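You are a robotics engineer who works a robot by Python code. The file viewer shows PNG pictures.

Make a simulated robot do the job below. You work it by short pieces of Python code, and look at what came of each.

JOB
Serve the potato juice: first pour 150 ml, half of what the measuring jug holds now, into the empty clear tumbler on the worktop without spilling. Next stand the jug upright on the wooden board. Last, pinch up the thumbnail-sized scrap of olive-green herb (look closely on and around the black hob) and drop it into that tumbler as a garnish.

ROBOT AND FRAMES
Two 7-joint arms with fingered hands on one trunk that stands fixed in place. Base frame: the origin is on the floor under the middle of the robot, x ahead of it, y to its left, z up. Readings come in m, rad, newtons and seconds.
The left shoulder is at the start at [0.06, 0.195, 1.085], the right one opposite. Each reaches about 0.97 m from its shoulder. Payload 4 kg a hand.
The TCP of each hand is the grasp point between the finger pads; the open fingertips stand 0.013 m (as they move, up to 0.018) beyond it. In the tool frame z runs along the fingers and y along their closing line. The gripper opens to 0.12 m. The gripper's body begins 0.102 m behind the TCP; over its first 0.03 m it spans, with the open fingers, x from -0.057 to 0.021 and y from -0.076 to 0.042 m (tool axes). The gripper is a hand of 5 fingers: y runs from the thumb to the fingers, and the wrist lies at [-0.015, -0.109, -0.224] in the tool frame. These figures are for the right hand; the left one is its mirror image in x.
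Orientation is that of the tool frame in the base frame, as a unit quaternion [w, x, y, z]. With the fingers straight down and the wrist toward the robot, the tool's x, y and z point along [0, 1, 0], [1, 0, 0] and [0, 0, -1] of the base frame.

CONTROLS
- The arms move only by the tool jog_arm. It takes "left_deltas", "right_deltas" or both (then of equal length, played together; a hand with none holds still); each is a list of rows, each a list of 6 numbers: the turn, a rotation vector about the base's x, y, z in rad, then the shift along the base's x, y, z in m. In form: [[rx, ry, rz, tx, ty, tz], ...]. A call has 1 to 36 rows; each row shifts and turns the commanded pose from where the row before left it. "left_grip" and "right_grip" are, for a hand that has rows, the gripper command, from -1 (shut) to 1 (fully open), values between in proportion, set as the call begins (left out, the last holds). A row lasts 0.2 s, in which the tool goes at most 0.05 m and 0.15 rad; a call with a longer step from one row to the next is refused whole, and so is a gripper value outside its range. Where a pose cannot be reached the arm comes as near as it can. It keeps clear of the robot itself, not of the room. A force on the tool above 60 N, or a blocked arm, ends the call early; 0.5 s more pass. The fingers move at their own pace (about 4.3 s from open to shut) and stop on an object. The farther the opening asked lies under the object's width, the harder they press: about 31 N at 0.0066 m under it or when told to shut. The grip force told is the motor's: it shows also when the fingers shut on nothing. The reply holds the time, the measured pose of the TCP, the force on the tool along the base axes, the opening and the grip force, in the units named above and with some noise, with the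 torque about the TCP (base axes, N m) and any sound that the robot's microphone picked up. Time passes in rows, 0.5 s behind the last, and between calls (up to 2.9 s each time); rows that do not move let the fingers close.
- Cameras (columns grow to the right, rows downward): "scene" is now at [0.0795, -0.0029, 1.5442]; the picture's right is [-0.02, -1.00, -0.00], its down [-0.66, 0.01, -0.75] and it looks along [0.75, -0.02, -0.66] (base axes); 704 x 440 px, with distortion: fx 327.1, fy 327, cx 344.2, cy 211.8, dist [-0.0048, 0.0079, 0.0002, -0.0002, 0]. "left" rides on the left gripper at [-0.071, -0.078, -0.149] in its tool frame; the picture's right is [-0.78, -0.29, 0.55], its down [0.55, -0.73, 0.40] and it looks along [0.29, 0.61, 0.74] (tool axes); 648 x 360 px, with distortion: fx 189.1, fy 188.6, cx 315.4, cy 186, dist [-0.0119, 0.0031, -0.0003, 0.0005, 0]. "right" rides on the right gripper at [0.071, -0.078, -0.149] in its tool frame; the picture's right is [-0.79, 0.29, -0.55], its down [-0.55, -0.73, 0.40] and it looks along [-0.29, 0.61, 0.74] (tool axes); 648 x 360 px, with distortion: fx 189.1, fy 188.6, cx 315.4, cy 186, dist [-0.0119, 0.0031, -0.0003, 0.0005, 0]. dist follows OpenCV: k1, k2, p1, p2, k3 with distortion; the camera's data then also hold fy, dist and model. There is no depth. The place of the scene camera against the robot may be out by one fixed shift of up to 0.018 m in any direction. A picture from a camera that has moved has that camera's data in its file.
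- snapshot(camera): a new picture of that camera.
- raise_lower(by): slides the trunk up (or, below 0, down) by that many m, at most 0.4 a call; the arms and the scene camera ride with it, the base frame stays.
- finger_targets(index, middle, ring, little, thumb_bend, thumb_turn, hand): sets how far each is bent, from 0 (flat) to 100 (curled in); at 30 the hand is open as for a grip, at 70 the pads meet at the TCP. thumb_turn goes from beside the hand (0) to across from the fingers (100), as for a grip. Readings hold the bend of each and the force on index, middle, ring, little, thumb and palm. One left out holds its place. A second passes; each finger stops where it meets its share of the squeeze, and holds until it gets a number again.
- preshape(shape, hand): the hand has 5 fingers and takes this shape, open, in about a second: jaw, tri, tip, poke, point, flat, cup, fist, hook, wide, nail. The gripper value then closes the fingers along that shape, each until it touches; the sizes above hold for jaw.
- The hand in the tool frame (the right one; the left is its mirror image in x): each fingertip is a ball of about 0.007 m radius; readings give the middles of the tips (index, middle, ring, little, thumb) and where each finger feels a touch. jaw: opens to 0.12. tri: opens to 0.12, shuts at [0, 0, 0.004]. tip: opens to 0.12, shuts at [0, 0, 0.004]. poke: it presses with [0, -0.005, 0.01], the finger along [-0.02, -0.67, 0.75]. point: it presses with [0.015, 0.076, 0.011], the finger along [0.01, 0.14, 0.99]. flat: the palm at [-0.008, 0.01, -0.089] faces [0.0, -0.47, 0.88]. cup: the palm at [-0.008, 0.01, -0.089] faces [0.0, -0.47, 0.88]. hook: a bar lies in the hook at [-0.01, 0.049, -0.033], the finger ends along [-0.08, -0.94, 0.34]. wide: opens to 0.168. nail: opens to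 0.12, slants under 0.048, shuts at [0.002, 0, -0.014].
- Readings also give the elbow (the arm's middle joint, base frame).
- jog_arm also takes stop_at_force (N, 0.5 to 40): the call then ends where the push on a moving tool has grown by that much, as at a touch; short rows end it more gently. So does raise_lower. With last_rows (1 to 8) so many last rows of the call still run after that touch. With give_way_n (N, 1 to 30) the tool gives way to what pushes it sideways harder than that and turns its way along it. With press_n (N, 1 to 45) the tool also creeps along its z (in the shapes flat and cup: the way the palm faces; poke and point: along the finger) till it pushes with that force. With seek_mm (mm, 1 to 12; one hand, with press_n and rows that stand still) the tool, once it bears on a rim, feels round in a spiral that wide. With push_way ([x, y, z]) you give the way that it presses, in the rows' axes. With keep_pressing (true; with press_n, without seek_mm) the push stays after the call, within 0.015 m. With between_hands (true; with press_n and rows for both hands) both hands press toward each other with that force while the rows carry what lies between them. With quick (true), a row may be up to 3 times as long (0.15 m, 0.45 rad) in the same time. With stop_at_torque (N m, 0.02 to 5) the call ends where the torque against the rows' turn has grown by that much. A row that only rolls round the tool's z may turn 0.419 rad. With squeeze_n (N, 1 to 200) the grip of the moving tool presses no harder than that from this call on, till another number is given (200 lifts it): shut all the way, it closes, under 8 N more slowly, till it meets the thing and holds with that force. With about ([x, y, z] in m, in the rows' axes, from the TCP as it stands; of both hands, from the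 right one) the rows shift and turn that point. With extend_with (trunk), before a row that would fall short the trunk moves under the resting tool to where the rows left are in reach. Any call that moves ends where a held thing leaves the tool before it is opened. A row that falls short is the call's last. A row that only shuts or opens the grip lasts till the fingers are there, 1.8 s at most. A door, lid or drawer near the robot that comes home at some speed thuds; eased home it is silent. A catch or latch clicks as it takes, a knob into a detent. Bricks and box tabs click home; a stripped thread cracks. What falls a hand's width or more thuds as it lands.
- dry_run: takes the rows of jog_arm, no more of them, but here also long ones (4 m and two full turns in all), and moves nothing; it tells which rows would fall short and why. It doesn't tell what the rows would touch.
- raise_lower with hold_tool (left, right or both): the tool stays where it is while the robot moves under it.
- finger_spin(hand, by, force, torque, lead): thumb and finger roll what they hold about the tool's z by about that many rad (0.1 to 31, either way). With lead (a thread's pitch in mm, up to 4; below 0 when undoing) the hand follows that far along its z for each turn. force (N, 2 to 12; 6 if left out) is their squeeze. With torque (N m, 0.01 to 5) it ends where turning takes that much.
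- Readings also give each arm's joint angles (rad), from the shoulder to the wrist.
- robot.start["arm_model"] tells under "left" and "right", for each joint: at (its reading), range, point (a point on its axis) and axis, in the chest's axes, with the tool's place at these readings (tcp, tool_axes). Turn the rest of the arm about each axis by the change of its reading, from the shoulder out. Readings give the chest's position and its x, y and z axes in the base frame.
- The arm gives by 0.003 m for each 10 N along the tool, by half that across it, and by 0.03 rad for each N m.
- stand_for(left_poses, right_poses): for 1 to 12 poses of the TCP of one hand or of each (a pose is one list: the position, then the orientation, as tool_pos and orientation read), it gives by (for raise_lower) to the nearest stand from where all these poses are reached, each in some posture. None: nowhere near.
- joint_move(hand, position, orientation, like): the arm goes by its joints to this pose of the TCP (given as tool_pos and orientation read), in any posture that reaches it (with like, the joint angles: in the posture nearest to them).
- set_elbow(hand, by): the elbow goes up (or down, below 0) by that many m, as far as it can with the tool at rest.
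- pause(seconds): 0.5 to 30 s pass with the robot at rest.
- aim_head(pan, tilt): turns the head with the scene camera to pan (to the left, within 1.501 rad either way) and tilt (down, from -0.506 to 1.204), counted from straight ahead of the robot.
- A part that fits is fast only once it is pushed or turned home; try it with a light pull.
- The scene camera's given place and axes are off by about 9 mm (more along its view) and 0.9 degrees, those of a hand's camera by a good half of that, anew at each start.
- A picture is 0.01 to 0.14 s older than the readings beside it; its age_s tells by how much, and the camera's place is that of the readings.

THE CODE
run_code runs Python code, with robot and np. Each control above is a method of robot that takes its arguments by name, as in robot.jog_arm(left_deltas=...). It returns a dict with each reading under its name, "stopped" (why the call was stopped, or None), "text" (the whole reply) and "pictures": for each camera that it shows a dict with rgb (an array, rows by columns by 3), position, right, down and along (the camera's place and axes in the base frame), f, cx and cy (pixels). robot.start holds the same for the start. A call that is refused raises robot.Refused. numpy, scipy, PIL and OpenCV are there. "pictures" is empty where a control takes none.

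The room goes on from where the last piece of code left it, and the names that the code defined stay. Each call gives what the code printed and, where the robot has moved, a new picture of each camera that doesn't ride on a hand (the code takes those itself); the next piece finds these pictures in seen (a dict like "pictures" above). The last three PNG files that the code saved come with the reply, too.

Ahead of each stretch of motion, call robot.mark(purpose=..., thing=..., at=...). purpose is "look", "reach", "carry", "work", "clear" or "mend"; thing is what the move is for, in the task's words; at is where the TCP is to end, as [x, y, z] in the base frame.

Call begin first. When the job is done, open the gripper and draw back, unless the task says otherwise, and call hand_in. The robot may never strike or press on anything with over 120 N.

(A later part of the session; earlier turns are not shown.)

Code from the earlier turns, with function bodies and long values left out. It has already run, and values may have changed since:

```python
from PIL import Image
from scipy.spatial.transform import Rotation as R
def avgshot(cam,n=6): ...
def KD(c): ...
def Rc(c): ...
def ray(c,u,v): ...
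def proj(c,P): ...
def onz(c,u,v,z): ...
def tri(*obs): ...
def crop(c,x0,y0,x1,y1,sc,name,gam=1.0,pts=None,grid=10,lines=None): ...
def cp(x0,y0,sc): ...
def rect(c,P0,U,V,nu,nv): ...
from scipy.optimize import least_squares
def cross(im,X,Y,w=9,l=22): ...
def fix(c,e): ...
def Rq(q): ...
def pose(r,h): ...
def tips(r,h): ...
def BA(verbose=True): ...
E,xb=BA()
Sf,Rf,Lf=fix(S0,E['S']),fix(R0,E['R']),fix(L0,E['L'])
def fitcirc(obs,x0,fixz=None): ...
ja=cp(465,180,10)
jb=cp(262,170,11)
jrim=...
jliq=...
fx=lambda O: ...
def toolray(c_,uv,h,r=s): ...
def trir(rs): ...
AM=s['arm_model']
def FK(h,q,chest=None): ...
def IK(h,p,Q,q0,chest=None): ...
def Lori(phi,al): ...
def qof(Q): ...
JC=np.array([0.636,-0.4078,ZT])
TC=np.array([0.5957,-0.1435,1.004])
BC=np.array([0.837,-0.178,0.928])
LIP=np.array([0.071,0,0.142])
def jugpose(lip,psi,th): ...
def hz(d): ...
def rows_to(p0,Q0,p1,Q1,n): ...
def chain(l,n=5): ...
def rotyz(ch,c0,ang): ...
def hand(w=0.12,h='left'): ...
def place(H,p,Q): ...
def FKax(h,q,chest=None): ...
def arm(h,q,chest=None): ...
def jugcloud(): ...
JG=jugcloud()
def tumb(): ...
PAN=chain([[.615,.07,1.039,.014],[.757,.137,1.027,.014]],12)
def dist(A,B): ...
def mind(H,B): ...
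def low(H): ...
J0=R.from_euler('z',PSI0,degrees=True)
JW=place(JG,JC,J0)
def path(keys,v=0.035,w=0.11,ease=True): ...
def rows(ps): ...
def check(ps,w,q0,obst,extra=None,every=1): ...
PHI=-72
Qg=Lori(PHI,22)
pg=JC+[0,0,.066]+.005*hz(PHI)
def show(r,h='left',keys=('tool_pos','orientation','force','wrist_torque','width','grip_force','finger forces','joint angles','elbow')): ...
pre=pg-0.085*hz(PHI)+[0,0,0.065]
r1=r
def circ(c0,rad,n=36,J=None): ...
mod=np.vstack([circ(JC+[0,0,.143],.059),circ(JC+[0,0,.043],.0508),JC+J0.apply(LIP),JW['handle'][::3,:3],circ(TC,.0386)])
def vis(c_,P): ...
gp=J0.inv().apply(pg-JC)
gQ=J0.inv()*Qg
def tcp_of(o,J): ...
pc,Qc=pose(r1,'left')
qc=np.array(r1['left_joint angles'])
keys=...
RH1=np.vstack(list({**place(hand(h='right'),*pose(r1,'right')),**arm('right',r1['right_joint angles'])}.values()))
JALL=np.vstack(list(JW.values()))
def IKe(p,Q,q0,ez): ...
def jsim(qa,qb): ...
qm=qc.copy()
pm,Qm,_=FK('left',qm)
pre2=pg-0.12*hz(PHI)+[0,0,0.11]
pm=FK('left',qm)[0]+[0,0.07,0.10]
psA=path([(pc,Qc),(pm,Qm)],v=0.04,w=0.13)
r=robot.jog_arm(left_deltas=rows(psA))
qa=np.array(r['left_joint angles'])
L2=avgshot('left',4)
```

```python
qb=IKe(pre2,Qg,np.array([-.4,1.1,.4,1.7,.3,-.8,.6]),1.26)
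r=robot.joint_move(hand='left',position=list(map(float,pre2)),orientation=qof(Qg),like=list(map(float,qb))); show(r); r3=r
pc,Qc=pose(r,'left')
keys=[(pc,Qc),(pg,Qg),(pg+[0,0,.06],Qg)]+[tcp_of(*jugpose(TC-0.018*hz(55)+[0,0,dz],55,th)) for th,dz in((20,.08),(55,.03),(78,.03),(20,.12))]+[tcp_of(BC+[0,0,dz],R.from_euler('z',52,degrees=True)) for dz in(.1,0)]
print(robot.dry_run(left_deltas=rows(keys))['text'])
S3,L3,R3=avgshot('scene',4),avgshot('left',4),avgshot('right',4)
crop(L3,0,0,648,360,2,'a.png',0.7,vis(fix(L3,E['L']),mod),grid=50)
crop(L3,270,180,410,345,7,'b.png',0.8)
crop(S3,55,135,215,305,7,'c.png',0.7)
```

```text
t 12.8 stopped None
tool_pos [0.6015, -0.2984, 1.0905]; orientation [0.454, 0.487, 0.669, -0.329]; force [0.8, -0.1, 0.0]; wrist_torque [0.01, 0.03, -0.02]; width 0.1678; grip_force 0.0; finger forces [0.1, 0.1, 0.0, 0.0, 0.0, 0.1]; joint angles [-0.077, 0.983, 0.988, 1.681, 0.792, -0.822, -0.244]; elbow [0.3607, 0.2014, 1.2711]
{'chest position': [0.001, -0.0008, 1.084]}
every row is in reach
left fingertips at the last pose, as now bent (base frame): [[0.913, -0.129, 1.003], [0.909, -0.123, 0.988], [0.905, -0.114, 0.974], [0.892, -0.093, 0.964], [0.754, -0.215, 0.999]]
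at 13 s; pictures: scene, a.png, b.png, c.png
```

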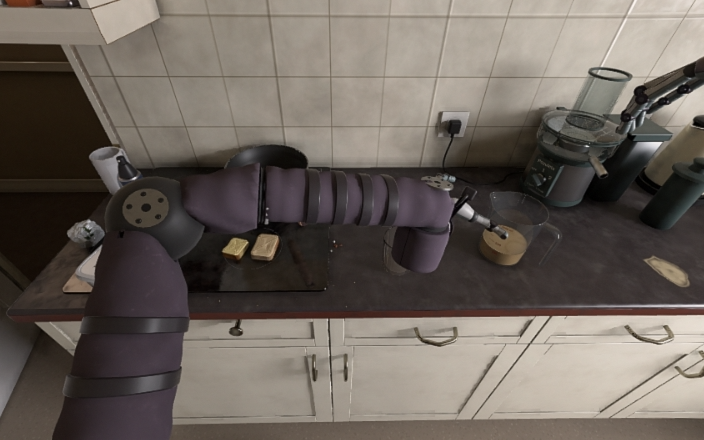

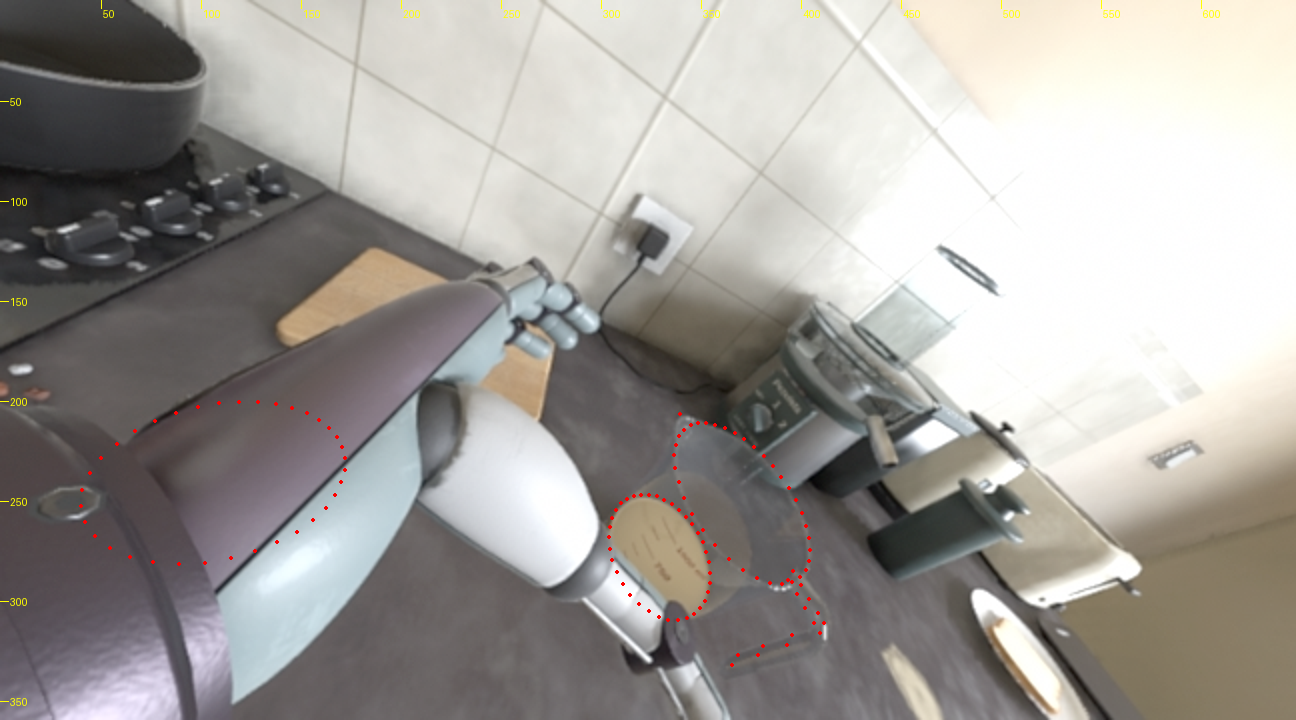

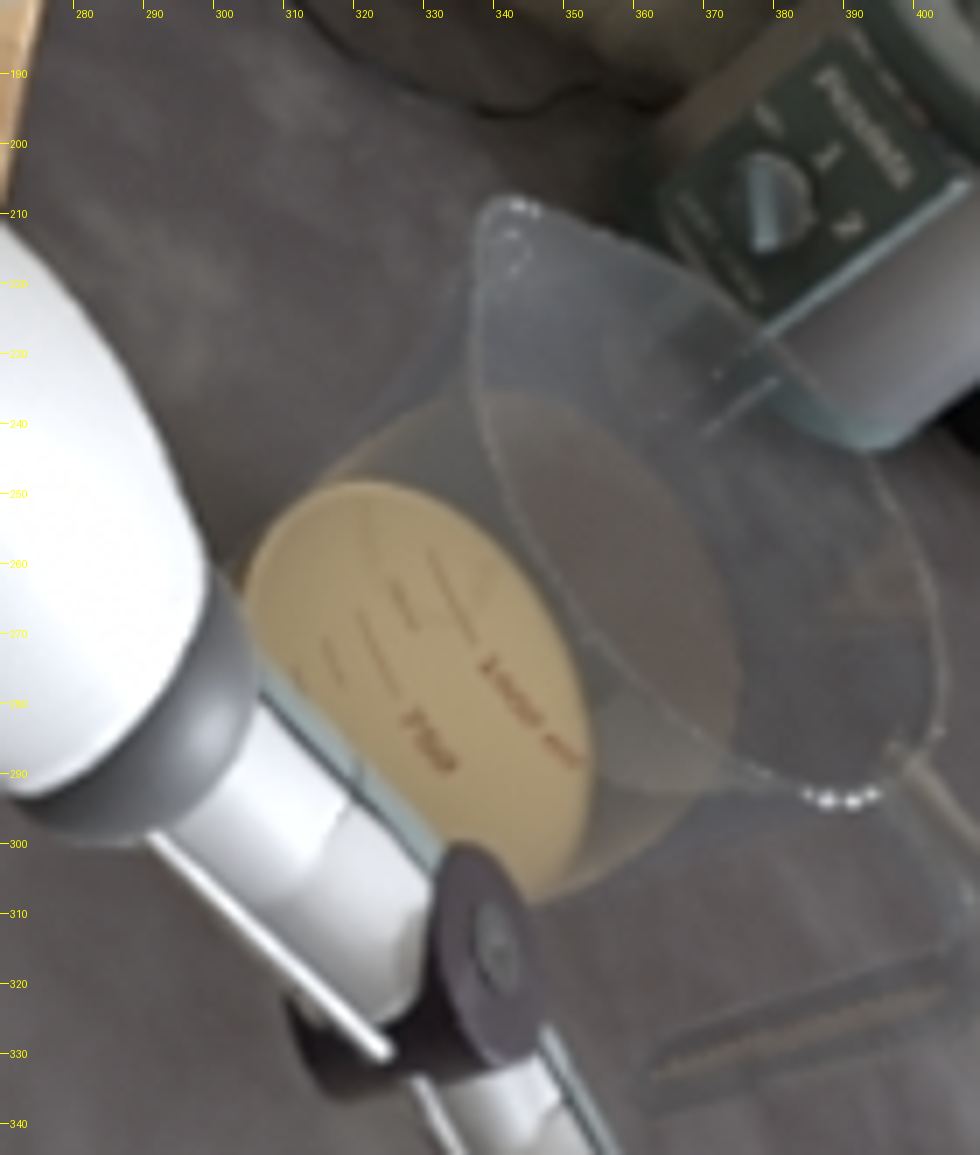

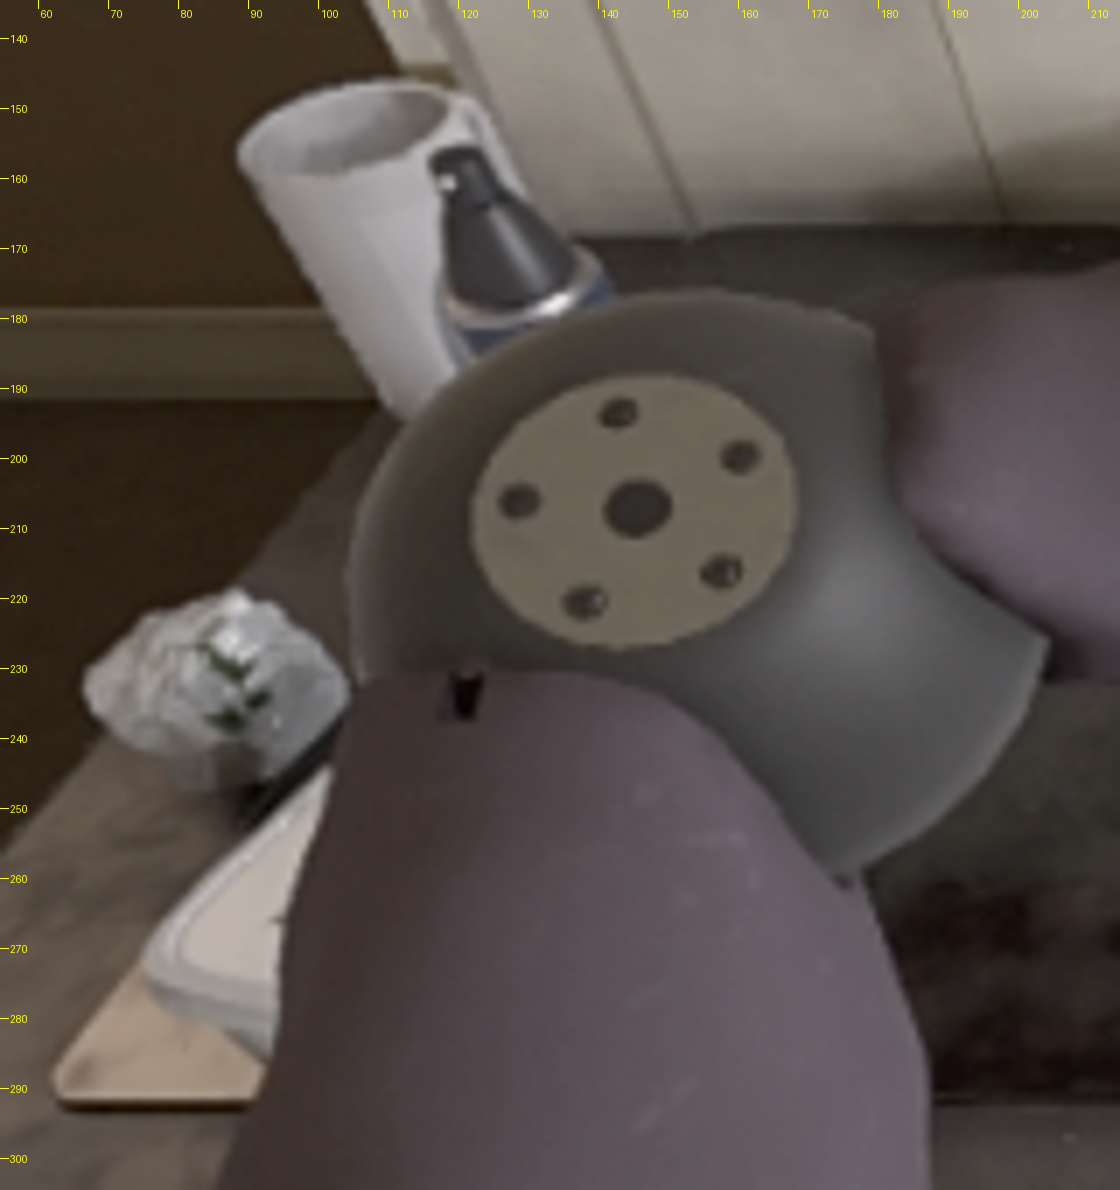

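```python
jc=cp(270,180,7)
jrim.append(('L',L3,[jc(*p) for p in[(472,370),(492,470),(545,590),(620,680),(720,750),(840,800),(935,735),(938,630),(890,490),(800,365),(700,275)]]))
jliq.append(('L',L3,[jc(*p) for p in[(243,590),(275,520),(365,481),(450,510),(530,590),(580,690),(592,770),(570,865)]]))
xr,e1=fitcirc(fx(jrim),[.62,-.4,1.05,.06]); xl,e2=fitcirc(fx(jliq),[.62,-.4,.96,.05]); print(xr,e1,xl,e2)
L3f=fix(L3,E['L'])
sp=tri((Sf,*ja(262,135)),(Rf,*jb(510,127)),(L3f,*jc(492,202))); print(sp, np.degrees(np.arctan2(*(sp[0]-xr[:3])[[1,0]])), np.hypot(*(sp[0]-xr[:3])[:2]))
JC[:2]=(xr[:2]+xl[:2])/2; JW=place(JG,JC,J0); JALL=np.vstack(list(JW.values()))
pg=JC+[0,0,.066]+.006*hz(PHI)+0.001*hz(PHI-90)
ps=path([(pc,Qc),(pg-0.045*hz(PHI)+[0,0,0.028],Qg),(pg,Qg)],v=0.022)
check(ps,.168,r3['left_joint angles'],{'tumb':tumb(),'jug':JALL,'right':RH1})
robot.mark(purpose='reach',thing='measuring jug',at=list(map(float,pg)))
r=robot.jog_arm(left_deltas=rows(ps)+[[0.]*6]*3); show(r); r4=r
L4,R4=avgshot('left',4),avgshot('right',4)
crop(L4,0,0,648,360,2,'a.png',0.7,vis(fix(L4,E['L']),mod),grid=50)
crop(R4,170,120,350,260,6,'b.png',0.7)
```

```text
[ 0.6367 -0.4089  1.055   0.0593] 0.0015021771125517222 [ 0.635  -0.4069  0.9573  0.0503] 0.0012149651460684947
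(array([ 0.6904, -0.3636,  1.0547]), [0.0004, 0.0018, 0.0018]) 40.15037935628323 0.07034239895841518
0 [ 0.602 -0.298  1.09 ] tumb=little:65 jug=middle:90 right=cam:222 low upper:112 e0.0
1 [ 0.603 -0.302  1.084] tumb=little:60 jug=middle:85 right=cam:220 low upper:112 e0.0
2 [ 0.605 -0.311  1.072] tumb=little:51 jug=middle:76 right=cam:216 low upper:112 e0.0
3 [ 0.608 -0.323  1.056] tumb=palm:43 jug=index:61 right=cam:210 low little:107 e0.0
4 [ 0.612 -0.336  1.041] tumb=palm:40 jug=index:50 right=cam:205 low little:92 e0.0
5 [ 0.616 -0.35   1.027] tumb=palm:43 jug=index:42 right=cam:201 low little:78 e0.0
6 [ 0.621 -0.364  1.013] tumb=palm:50 jug=index:37 right=cam:197 low little:65 e0.0
7 [ 0.625 -0.38   1.001] tumb=wrist:59 jug=index:33 right=cam:194 low little:53 e0.0
8 [ 0.631 -0.396  0.99 ] tumb=wrist:66 jug=index:21 right=cam:190 low little:42 e0.0
9 [ 0.635 -0.408  0.983] tumb=wrist:72 jug=index:11 right=cam:188 low little:34 e0.0
10 [ 0.637 -0.414  0.98 ] tumb=wrist:75 jug=index:6 right=cam:188 low little:31 e0.0
t 15.4 stopped None
tool_pos [0.6362, -0.4136, 0.9787]; orientation [0.451, 0.488, 0.671, -0.329]; force [-0.5, 0.4, 0.9]; wrist_torque [0.02, 0.01, -0.01]; width 0.1678; grip_force 0.1; finger forces [0.0, 0.0, 0.0, 0.0, 0.1, 0.0]; joint angles [-0.312, 1.374, 0.888, 1.253, 0.611, -0.789, -0.241]; elbow [0.3862, 0.0819, 1.1718]
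{'left_mean force': [0.13, -0.17, -0.09], "left joints allow a turn about the tool's z of": [2.967, -1.92], 'chest position': [0.0015, -0.0032, 1.0832]}
at 15 s; pictures: scene, a.png, b.png
```

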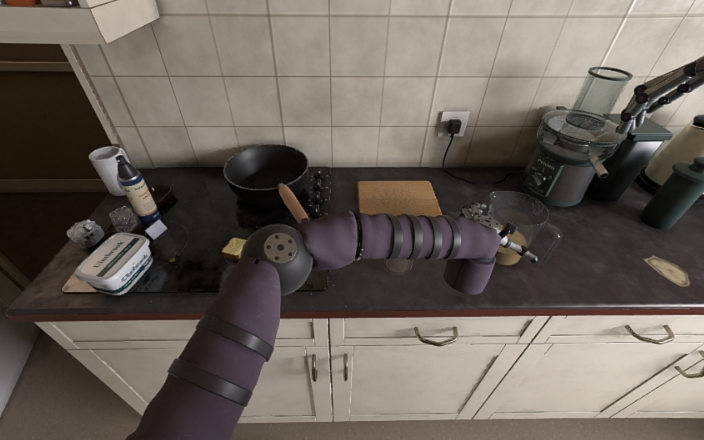

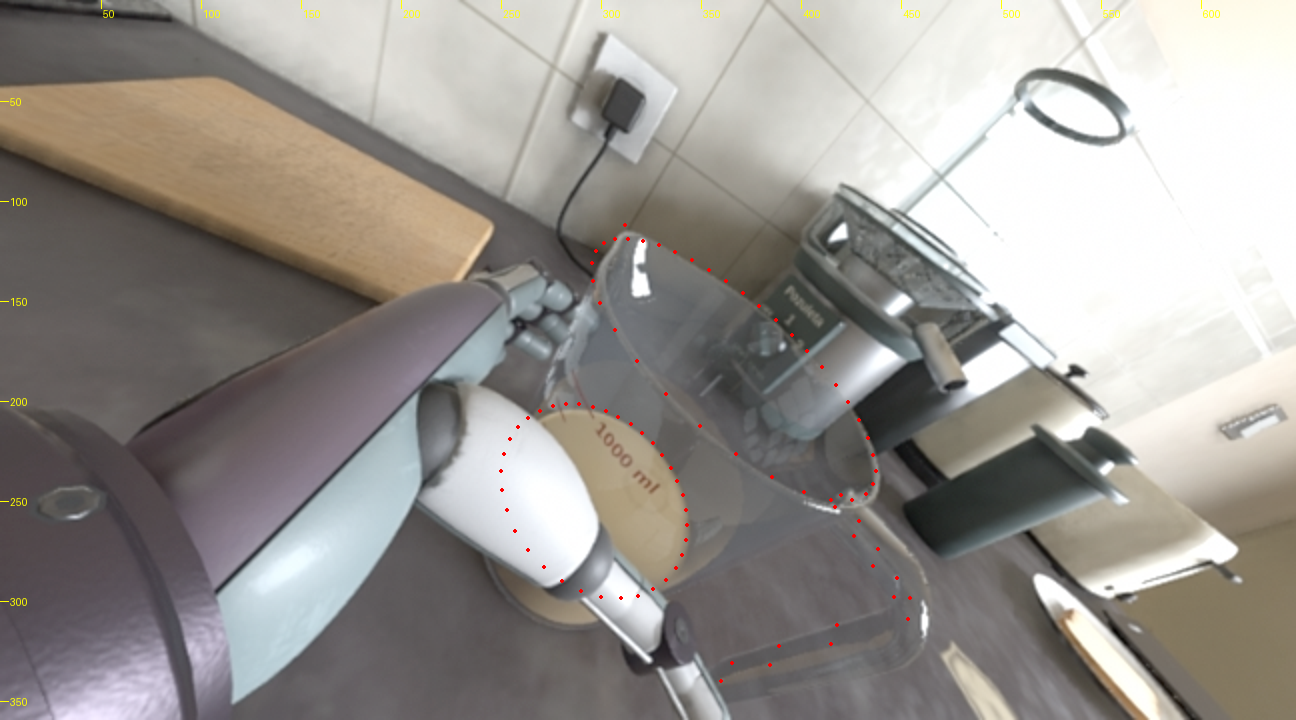

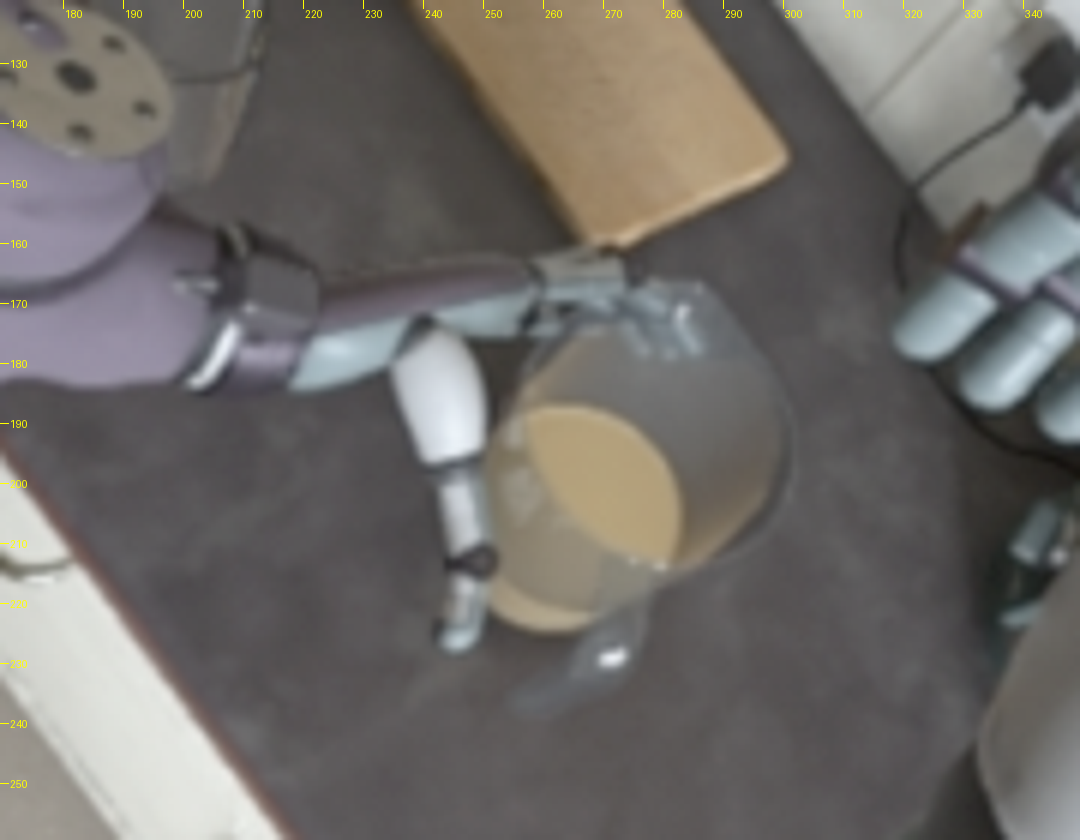

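```python
r=robot.jog_arm(left_deltas=[[0.]*6]*6,left_grip=-1,squeeze_n=24); show(r,keys=('tool_pos','orientation','force','wrist_torque','width','grip_force','finger forces','bend','fingertips')); r5=r
L5,R5=avgshot('left',4),avgshot('right',4)
crop(L5,0,0,648,360,2,'a.png',0.7,vis(fix(L5,E['L']),mod),grid=50)
crop(R5,170,120,350,260,6,'b.png',0.7)
```

```text
t 18.8 stopped None
tool_pos [0.636, -0.4134, 0.9793]; orientation [0.451, 0.488, 0.671, -0.329]; force [1.5, 0.7, 0.1]; wrist_torque [0.01, -0.13, 0.02]; width 0.1076; grip_force 24.3; finger forces [16.7, 7.5, 4.0, 0.0, 26.3, 0.1]; bend [32.0, 33.0, 34.0, 35.0, 36.0, 97.0]; fingertips [[-0.006, 0.0641, 0.0042], [0.0119, 0.0619, 0.0044], [0.0263, 0.0624, -0.0002], [0.0419, 0.0633, -0.0156], [0.0004, -0.0609, 0.0028]]
{'left_mean force': [0.08, -0.04, 0.05], 'left_touch': [[-0.0092, 0.0609, -0.0273], [0.0108, 0.0577, 0.0037], [0.0253, 0.0573, 0.0006], None, [-0.0032, -0.0488, -0.0257]], "left joints allow a turn about the tool's z of": [2.967, -1.92], 'chest position': [0.0016, -0.0032, 1.0833]}
at 19 s; pictures: scene, a.png, b.png
```

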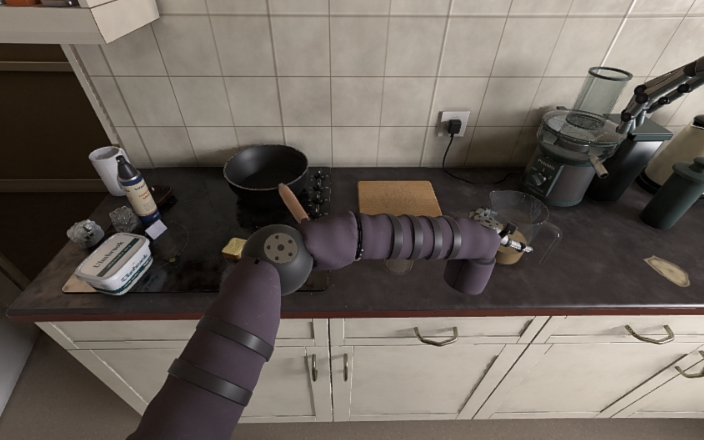

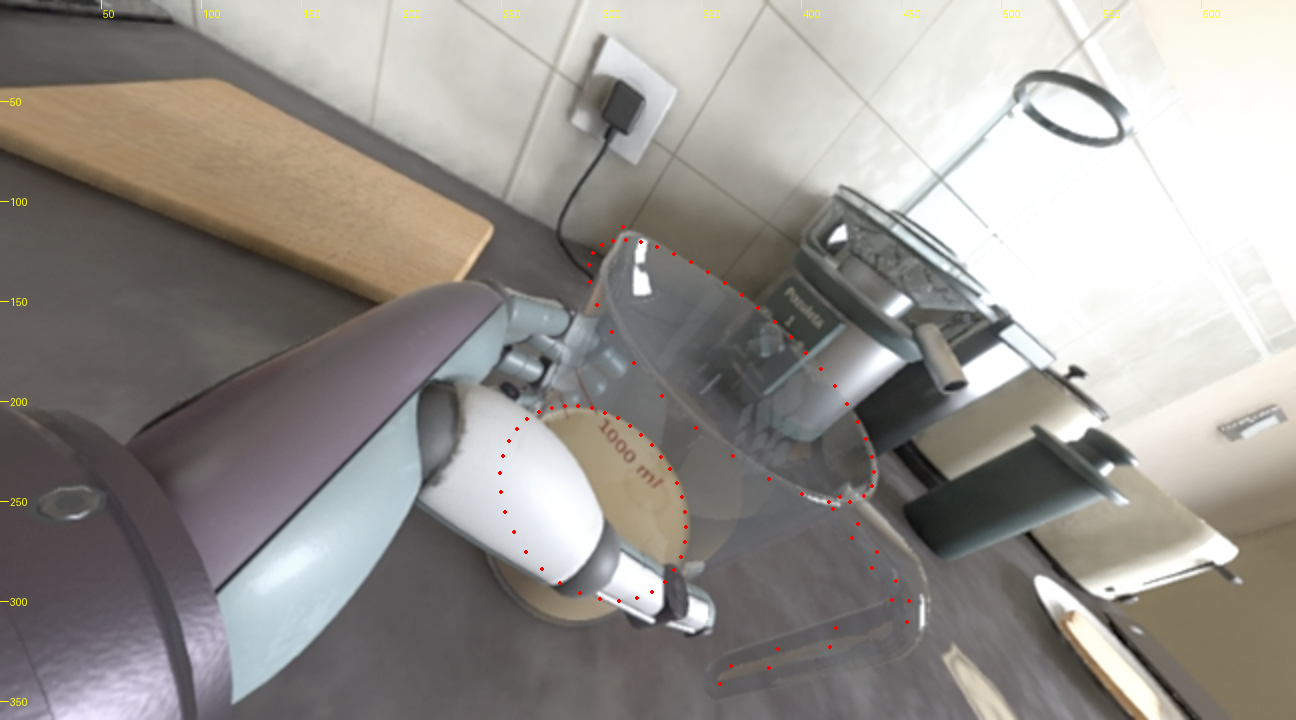

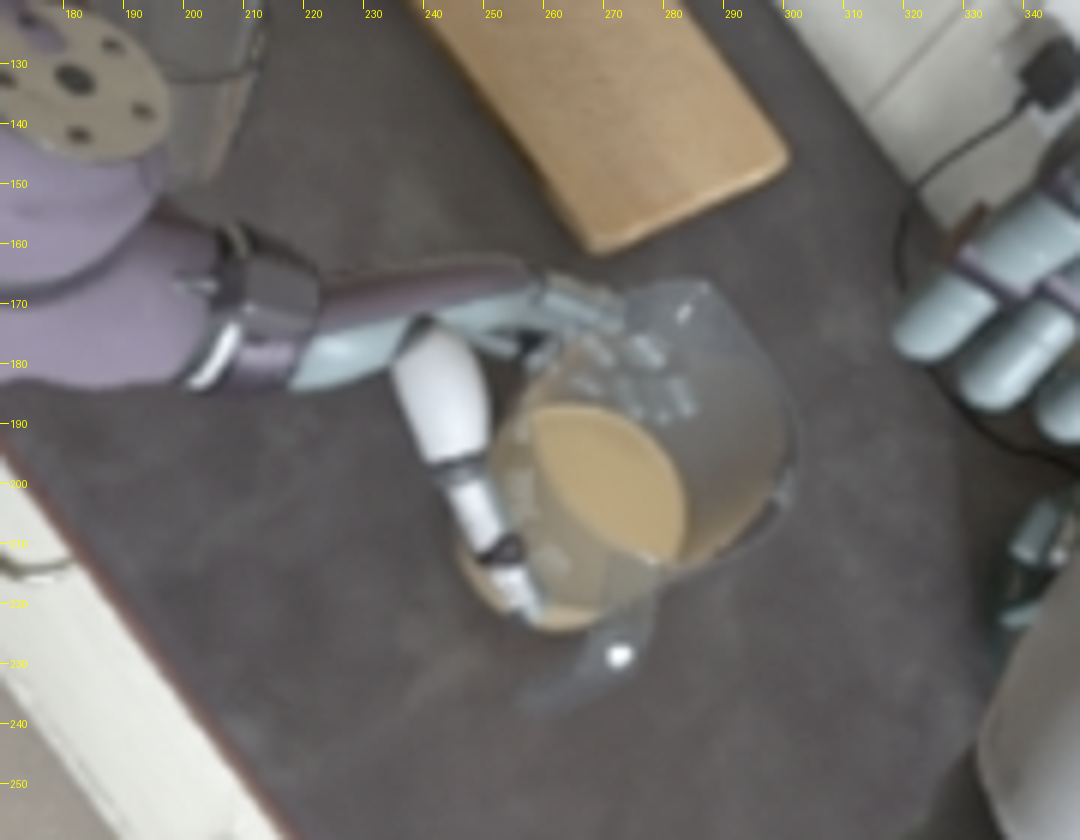

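```python
KEYS=('tool_pos','orientation','force','wrist_torque','width','grip_force','finger forces','joint angles','elbow')
p5,Q5=pose(r5,'left')
JCg=JC+np.array([0.002,-0.001,0]); J0g=R.from_euler('z',40.5,degrees=True)
gp=J0g.inv().apply(p5-JCg); gQ=J0g.inv()*Q5
PSI=55
cmd=(pg,Qg)
robot.mark(purpose='carry',thing='measuring jug',at=list(map(float,tcp_of(*jugpose(TC-0.02*hz(PSI)+[0,0,.04],PSI,50))[0])))
tgt=(pg+[-0.005,0.012,0.05],Qg)
ps=path([cmd,(pg+[0,0,0.02],Qg),tgt],v=0.013)
r=robot.jog_arm(left_deltas=rows(ps)); cmd=tgt; show(r,keys=KEYS)
L6a=avgshot('left',3)
r=robot.pause(seconds=3); print(r['text']); r6=r
L6,R6,S6=avgshot('left',4),avgshot('right',4),avgshot('scene',4)
def three(cs,box,sc,name,gam=0.8):
    x0,y0,x1,y1=box
    A=np.hstack([c_['rgb'][y0:y1,x0:x1] for c_ in cs]); A=((A/255.)**gam*255).astype(np.uint8)
    Image.fromarray(A).resize((A.shape[1]*sc,A.shape[0]*sc),Image.BICUBIC).save(name)
three([L5,L6a,L6],(230,100,480,360),2,'a.png')
crop(L6,230,100,480,360,4,'b.png',0.8,grid=20)
```

```text
t 20.8 stopped None
tool_pos [0.6298, -0.4024, 1.0277]; orientation [0.451, 0.488, 0.671, -0.329]; force [-0.4, 0.1, -5.3]; wrist_torque [0.02, 0.02, 0.02]; width 0.1071; grip_force 23.8; finger forces [15.3, 7.2, 4.1, 0.0, 25.5, 0.0]; joint angles [-0.3, 1.269, 0.904, 1.302, 0.721, -0.792, -0.3]; elbow [0.3808, 0.1008, 1.2041]
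{'left_touch': [[-0.0093, 0.0605, -0.0263], [0.0117, 0.0574, 0.0044], [0.0266, 0.0575, 0.001], None, [-0.0022, -0.0489, -0.0266]], "left joints allow a turn about the tool's z of": [3.316, -2.094], 'chest position': [0.0017, -0.0033, 1.0832]}
time_s: 23.8
left_tool_pos: [0.6298, -0.4024, 1.0276]
left_orientation: [0.451, 0.488, 0.671, -0.329]
left_force: [0.6, -0.4, -4.9]
left_mean force: [0.15, -0.05, -4.5]
left_wrist_torque: [0.01, -0.02, -0.02]
left_width: 0.1074
left_grip_force: 24.0
left_shape: wide
left_bend: [33.0, 34.0, 35.0, 35.0, 36.0, 98.0]
left_finger forces: [14.9, 6.8, 3.6, 0.0, 24.2, 0.0]
left_fingertips: [[-0.0053, 0.0614, 0.005], [0.0126, 0.0605, 0.0047], [0.0278, 0.0605, 0.0006], [0.0419, 0.0633, -0.0156], [0.0011, -0.0625, 0.002]]
left_touch: [[-0.009, 0.0603, -0.0258], [0.0112, 0.0563, 0.0039], [0.027, 0.0558, 0.0009], -, [-0.0021, -0.0501, -0.0264]]
left_joint angles: [-0.3, 1.269, 0.904, 1.302, 0.721, -0.792, -0.3]
left_elbow: [0.3808, 0.1008, 1.2041]
right_tool_pos: [0.4819, -0.4793, 1.2983]
right_orientation: [-0.002, 0.539, 0.842, 0.0]
right_force: [0.9, -0.1, -0.4]
right_mean force: [0.13, 0.05, -0.07]
right_wrist_torque: [0.0, 0.0, 0.0]
right_width: 0.1198
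right_grip_force: 0.0
right_shape: jaw
right_bend: [30.0, 30.0, 30.0, 30.0, 30.0, 97.0]
right_finger forces: [0.0, 0.0, 0.0, 0.1, 0.1, 0.1]
right_fingertips: [[0.0068, 0.0671, 0.0044], [-0.0102, 0.0669, 0.0051], [-0.0289, 0.0682, -0.0002], [-0.0427, 0.0692, -0.0183], [0.0004, -0.0672, 0.0021]]
right_joint angles: [0.143, 0.058, -0.175, 1.063, 0.147, 1.457, -0.824]
right_elbow: [0.1154, -0.3263, 1.4062]
trunk travel left (down, up): [-0.507, 0.083]
chest position: [0.0017, -0.0033, 1.0832]
chest axes: [[1.0, 0.0, -0.0022], [0.0, 1.0, 0.0019], [0.0022, -0.0019, 1.0]]
head pan, tilt: [-0.021, 0.714]
at 24 s; pictures: scene, a.png, b.png
```

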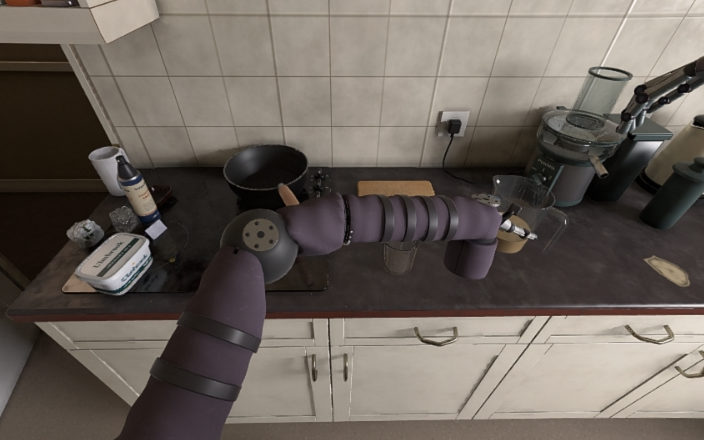

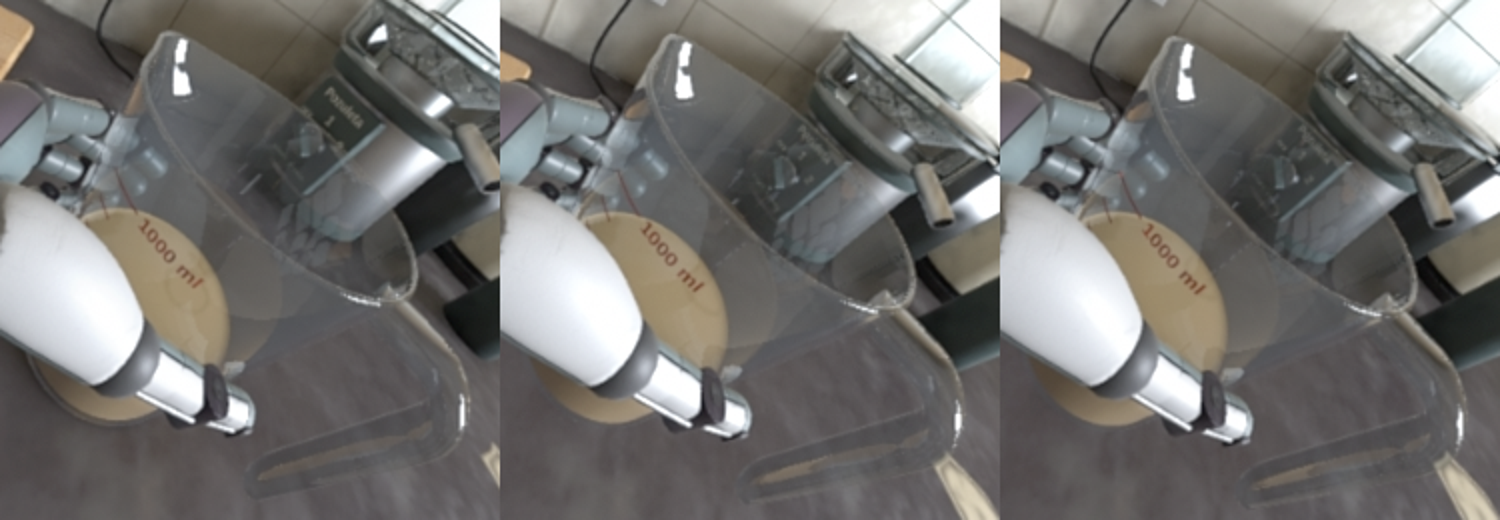

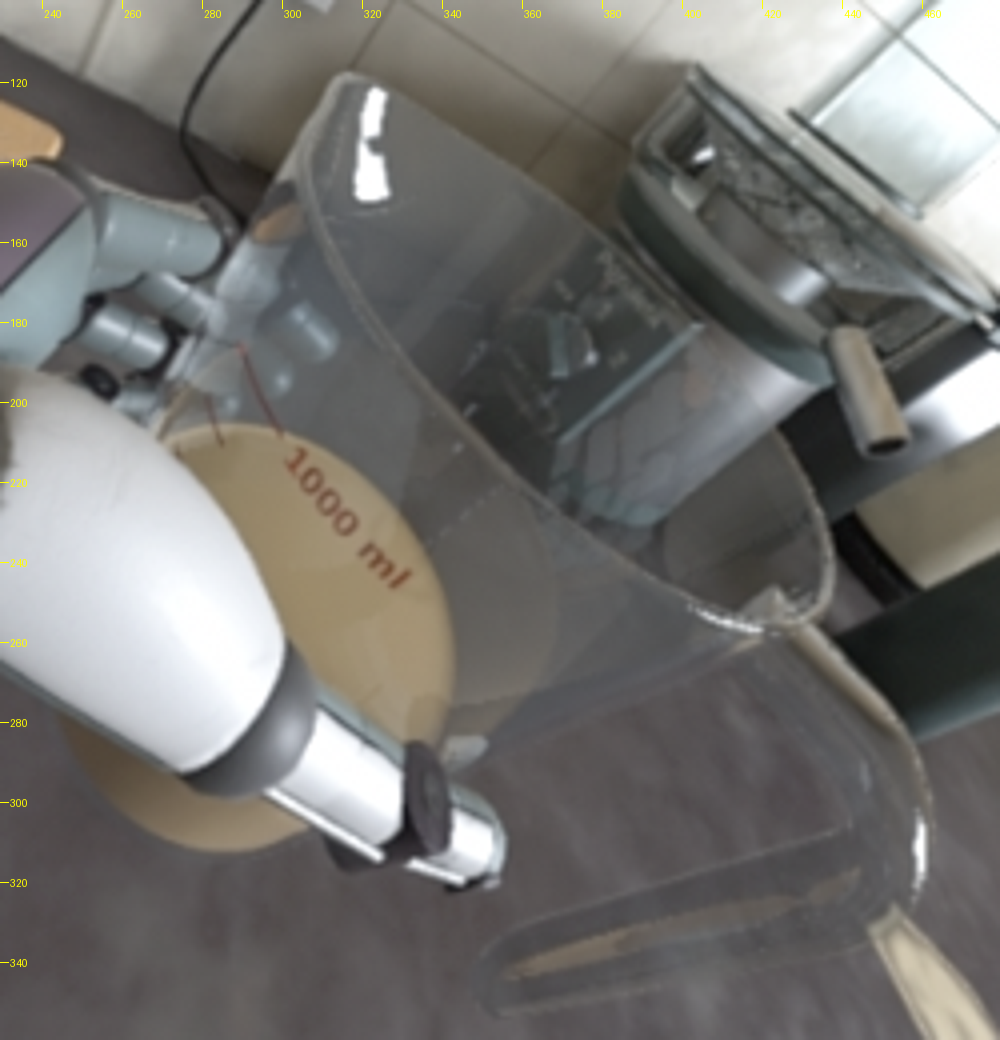

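```python
gx=np.arange(-.06,.072,.001); gz=np.arange(.003,.141,.001)+.0005
X,Y,Z=np.meshgrid(gx,gx,gz,indexing='ij')
def rin(Z,A,spout=0.011): return .0474+(.058-.0474)*(Z-.003)/.138+spout*np.clip((Z-.108)/.033,0,1)*np.clip(1-np.abs(A)/.65,0,1)**1.5
ins=np.hypot(X,Y)<rin(Z,np.arctan2(Y,X)); VX=np.c_[X[ins],Y[ins],Z[ins]]
print('at level .043:',(VX[:,2]<.043).sum()/1000,'total',len(VX)/1000)
def vol(th,lipr=.069):
    u=np.array([-np.sin(np.radians(th)),0,np.cos(np.radians(th))]); return (VX@u<np.array([lipr,0,.141])@u).sum()/1000
for th in range(50,84,3): print(th,vol(th),vol(th,.058))
def lippose(th,back,dz,side=0): return tcp_of(*jugpose(TC-back*hz(PSI)+side*hz(PSI+90)+[0,0,dz],PSI,th))
def jugin(p,Q):
    J=Q*gQ.inv(); return {'jug':np.vstack(list(place(JG,p-J.apply(gp),J).values()))}
tgt=lippose(45,.024,.046)
o,J=jugpose(TC-.075*hz(75)+[0,0,.085],50,18)
ps=path([cmd,tcp_of(o,J),tgt],v=0.014,w=0.05)
print(len(ps)); check(ps,.112,r6['left_joint angles'],{'tumb':tumb(),'right':RH1,'pan':PAN},jugin,2)
print(robot.dry_run(left_deltas=rows(ps))['text'])
```

```text
at level .043: 301.076 total 1213.779
50 456.319 573.118
53 386.614 510.494
56 319.184 444.296
59 256.159 379.081
62 198.974 317.598
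65 147.318 259.61
68 102.133 205.915
71 63.88 156.685
74 33.011 112.434
77 11.258 73.541
80 0.67 40.918
83 0.0 15.711
25
0 [ 0.632 -0.402  1.03 ] tumb=palm:87 right=cam:157 pan=fore:184 low jug:50 e0.0
2 [ 0.616 -0.389  1.031] tumb=palm:80 right=cam:168 pan=fore:198 low jug:50 e0.0
4 [ 0.588 -0.366  1.032] tumb=palm:66 right=jug:179 pan=fore:216 low jug:49 e0.0
6 [ 0.562 -0.345  1.034] tumb=palm:56 right=jug:179 pan=fore:235 low jug:48 e0.0
8 [ 0.541 -0.326  1.035] tumb=palm:55 right=wrist:172 pan=fore:252 low jug:47 e0.0
10 [ 0.526 -0.31   1.037] tumb=ring:49 right=wrist:160 pan=fore:266 low jug:47 e0.0
12 [ 0.518 -0.296  1.039] tumb=middle:41 right=wrist:155 pan=palm:263 low jug:47 e0.0
14 [ 0.517 -0.285  1.04 ] tumb=middle:32 right=wrist:158 pan=palm:253 low jug:46 e0.0
16 [ 0.517 -0.275  1.042] tumb=middle:25 right=wrist:165 pan=palm:243 low jug:46 e0.0
18 [ 0.517 -0.266  1.044] tumb=middle:21 right=wrist:173 pan=palm:234 low jug:47 e0.0
20 [ 0.519 -0.259  1.046] tumb=middle:19 right=wrist:179 pan=palm:227 low jug:48 e0.0
22 [ 0.521 -0.254  1.048] tumb=middle:20 right=wrist:185 pan=palm:222 low jug:50 e0.0
24 [ 0.522 -0.252  1.049] tumb=middle:20 right=wrist:188 pan=jug:220 low jug:51 e0.0
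every row is in reach
left fingertips at the last pose, as now bent (base frame): [[0.569, -0.236, 1.012], [0.557, -0.241, 1.0], [0.546, -0.241, 0.987], [0.533, -0.229, 0.976], [0.478, -0.274, 1.089]]
at 24 s; pictures: scene
```

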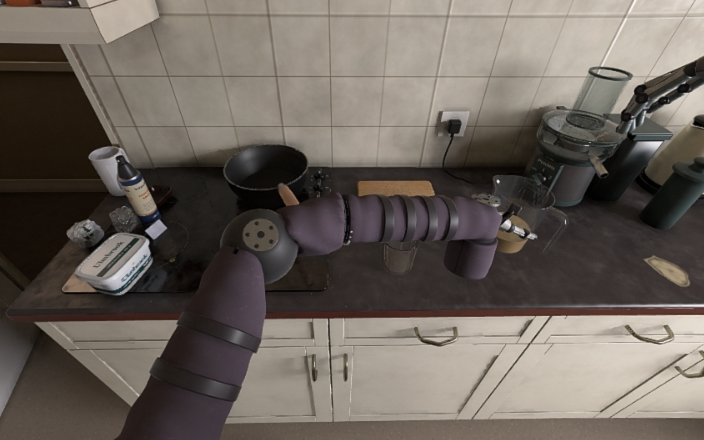

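```python
robot.mark(purpose='carry',thing='measuring jug',at=list(map(float,tgt[0])))
r=robot.jog_arm(left_deltas=rows(ps)); cmd=tgt; show(r,keys=KEYS+('fingertips',))
L7a=avgshot('left',3)
r=robot.pause(seconds=4); show(r,keys=KEYS+('fingertips',)); r7=r
L7,R7,S7=avgshot('left',4),avgshot('right',4),avgshot('scene',4)
def modpts(r):
    p,Q=pose(r,'left'); J=Q*gQ.inv(); o=p-J.apply(gp)
    return np.vstack([circ(o+J.apply([0,0,.141]),.059,36,J),o+J.apply(LIP),circ(TC,.0386,24)])
three([L6,L7a,L7],(230,100,480,360),2,'a.png')
crop(L7,150,0,500,360,3,'b.png',0.8,vis(fix(L7,E['L']),modpts(r)),grid=20)
crop(R7,110,80,290,220,6,'c.png',0.7,vis(fix(R7,E['R']),modpts(r)))
```

```text
t 28.8 stopped None
tool_pos [0.521, -0.2523, 1.0496]; orientation [0.415, 0.157, 0.696, -0.564]; force [-0.7, -0.4, -4.7]; wrist_torque [0.02, -0.01, -0.02]; width 0.108; grip_force 24.5; finger forces [16.0, 7.0, 4.2, 0.1, 23.1, 0.0]; joint angles [0.168, 1.138, 1.236, 2.04, 0.738, -1.072, 0.51]; elbow [0.3841, 0.2608, 1.2064]; fingertips [[-0.0053, 0.0614, 0.005], [0.0124, 0.0601, 0.0044], [0.0278, 0.0605, 0.0006], [0.0419, 0.0633, -0.0156], [0.0002, -0.0648, 0.0019]]
{'left_touch': [[-0.0085, 0.0611, -0.0259], [0.0109, 0.0556, 0.0042], [0.0264, 0.0563, 0.001], None, [-0.0021, -0.0497, -0.0261]], "left joints allow a turn about the tool's z of": [5.934, -3.142], 'chest position': [0.0019, -0.0019, 1.0841]}
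t 32.8 stopped None
tool_pos [0.5209, -0.2524, 1.0498]; orientation [0.414, 0.158, 0.697, -0.564]; force [-0.5, -0.4, -5.2]; wrist_torque [0.04, -0.03, 0.0]; width 0.108; grip_force 24.0; finger forces [15.8, 7.0, 4.2, 0.0, 22.9, 0.0]; joint angles [0.166, 1.138, 1.237, 2.04, 0.74, -1.072, 0.508]; elbow [0.3841, 0.2608, 1.2064]; fingertips [[-0.0053, 0.0614, 0.005], [0.0124, 0.0601, 0.0044], [0.0278, 0.0605, 0.0006], [0.0419, 0.0633, -0.0156], [0.0002, -0.0648, 0.0019]]
{'left_mean force': [-0.06, 0.06, -4.68], 'left_touch': [[-0.0098, 0.06, -0.0262], [0.0104, 0.0563, 0.0038], [0.0276, 0.0562, 0.0012], None, [-0.0024, -0.0492, -0.0254]], 'chest position': [0.0019, -0.002, 1.0841]}
at 33 s; pictures: scene, a.png, b.png, c.png
```

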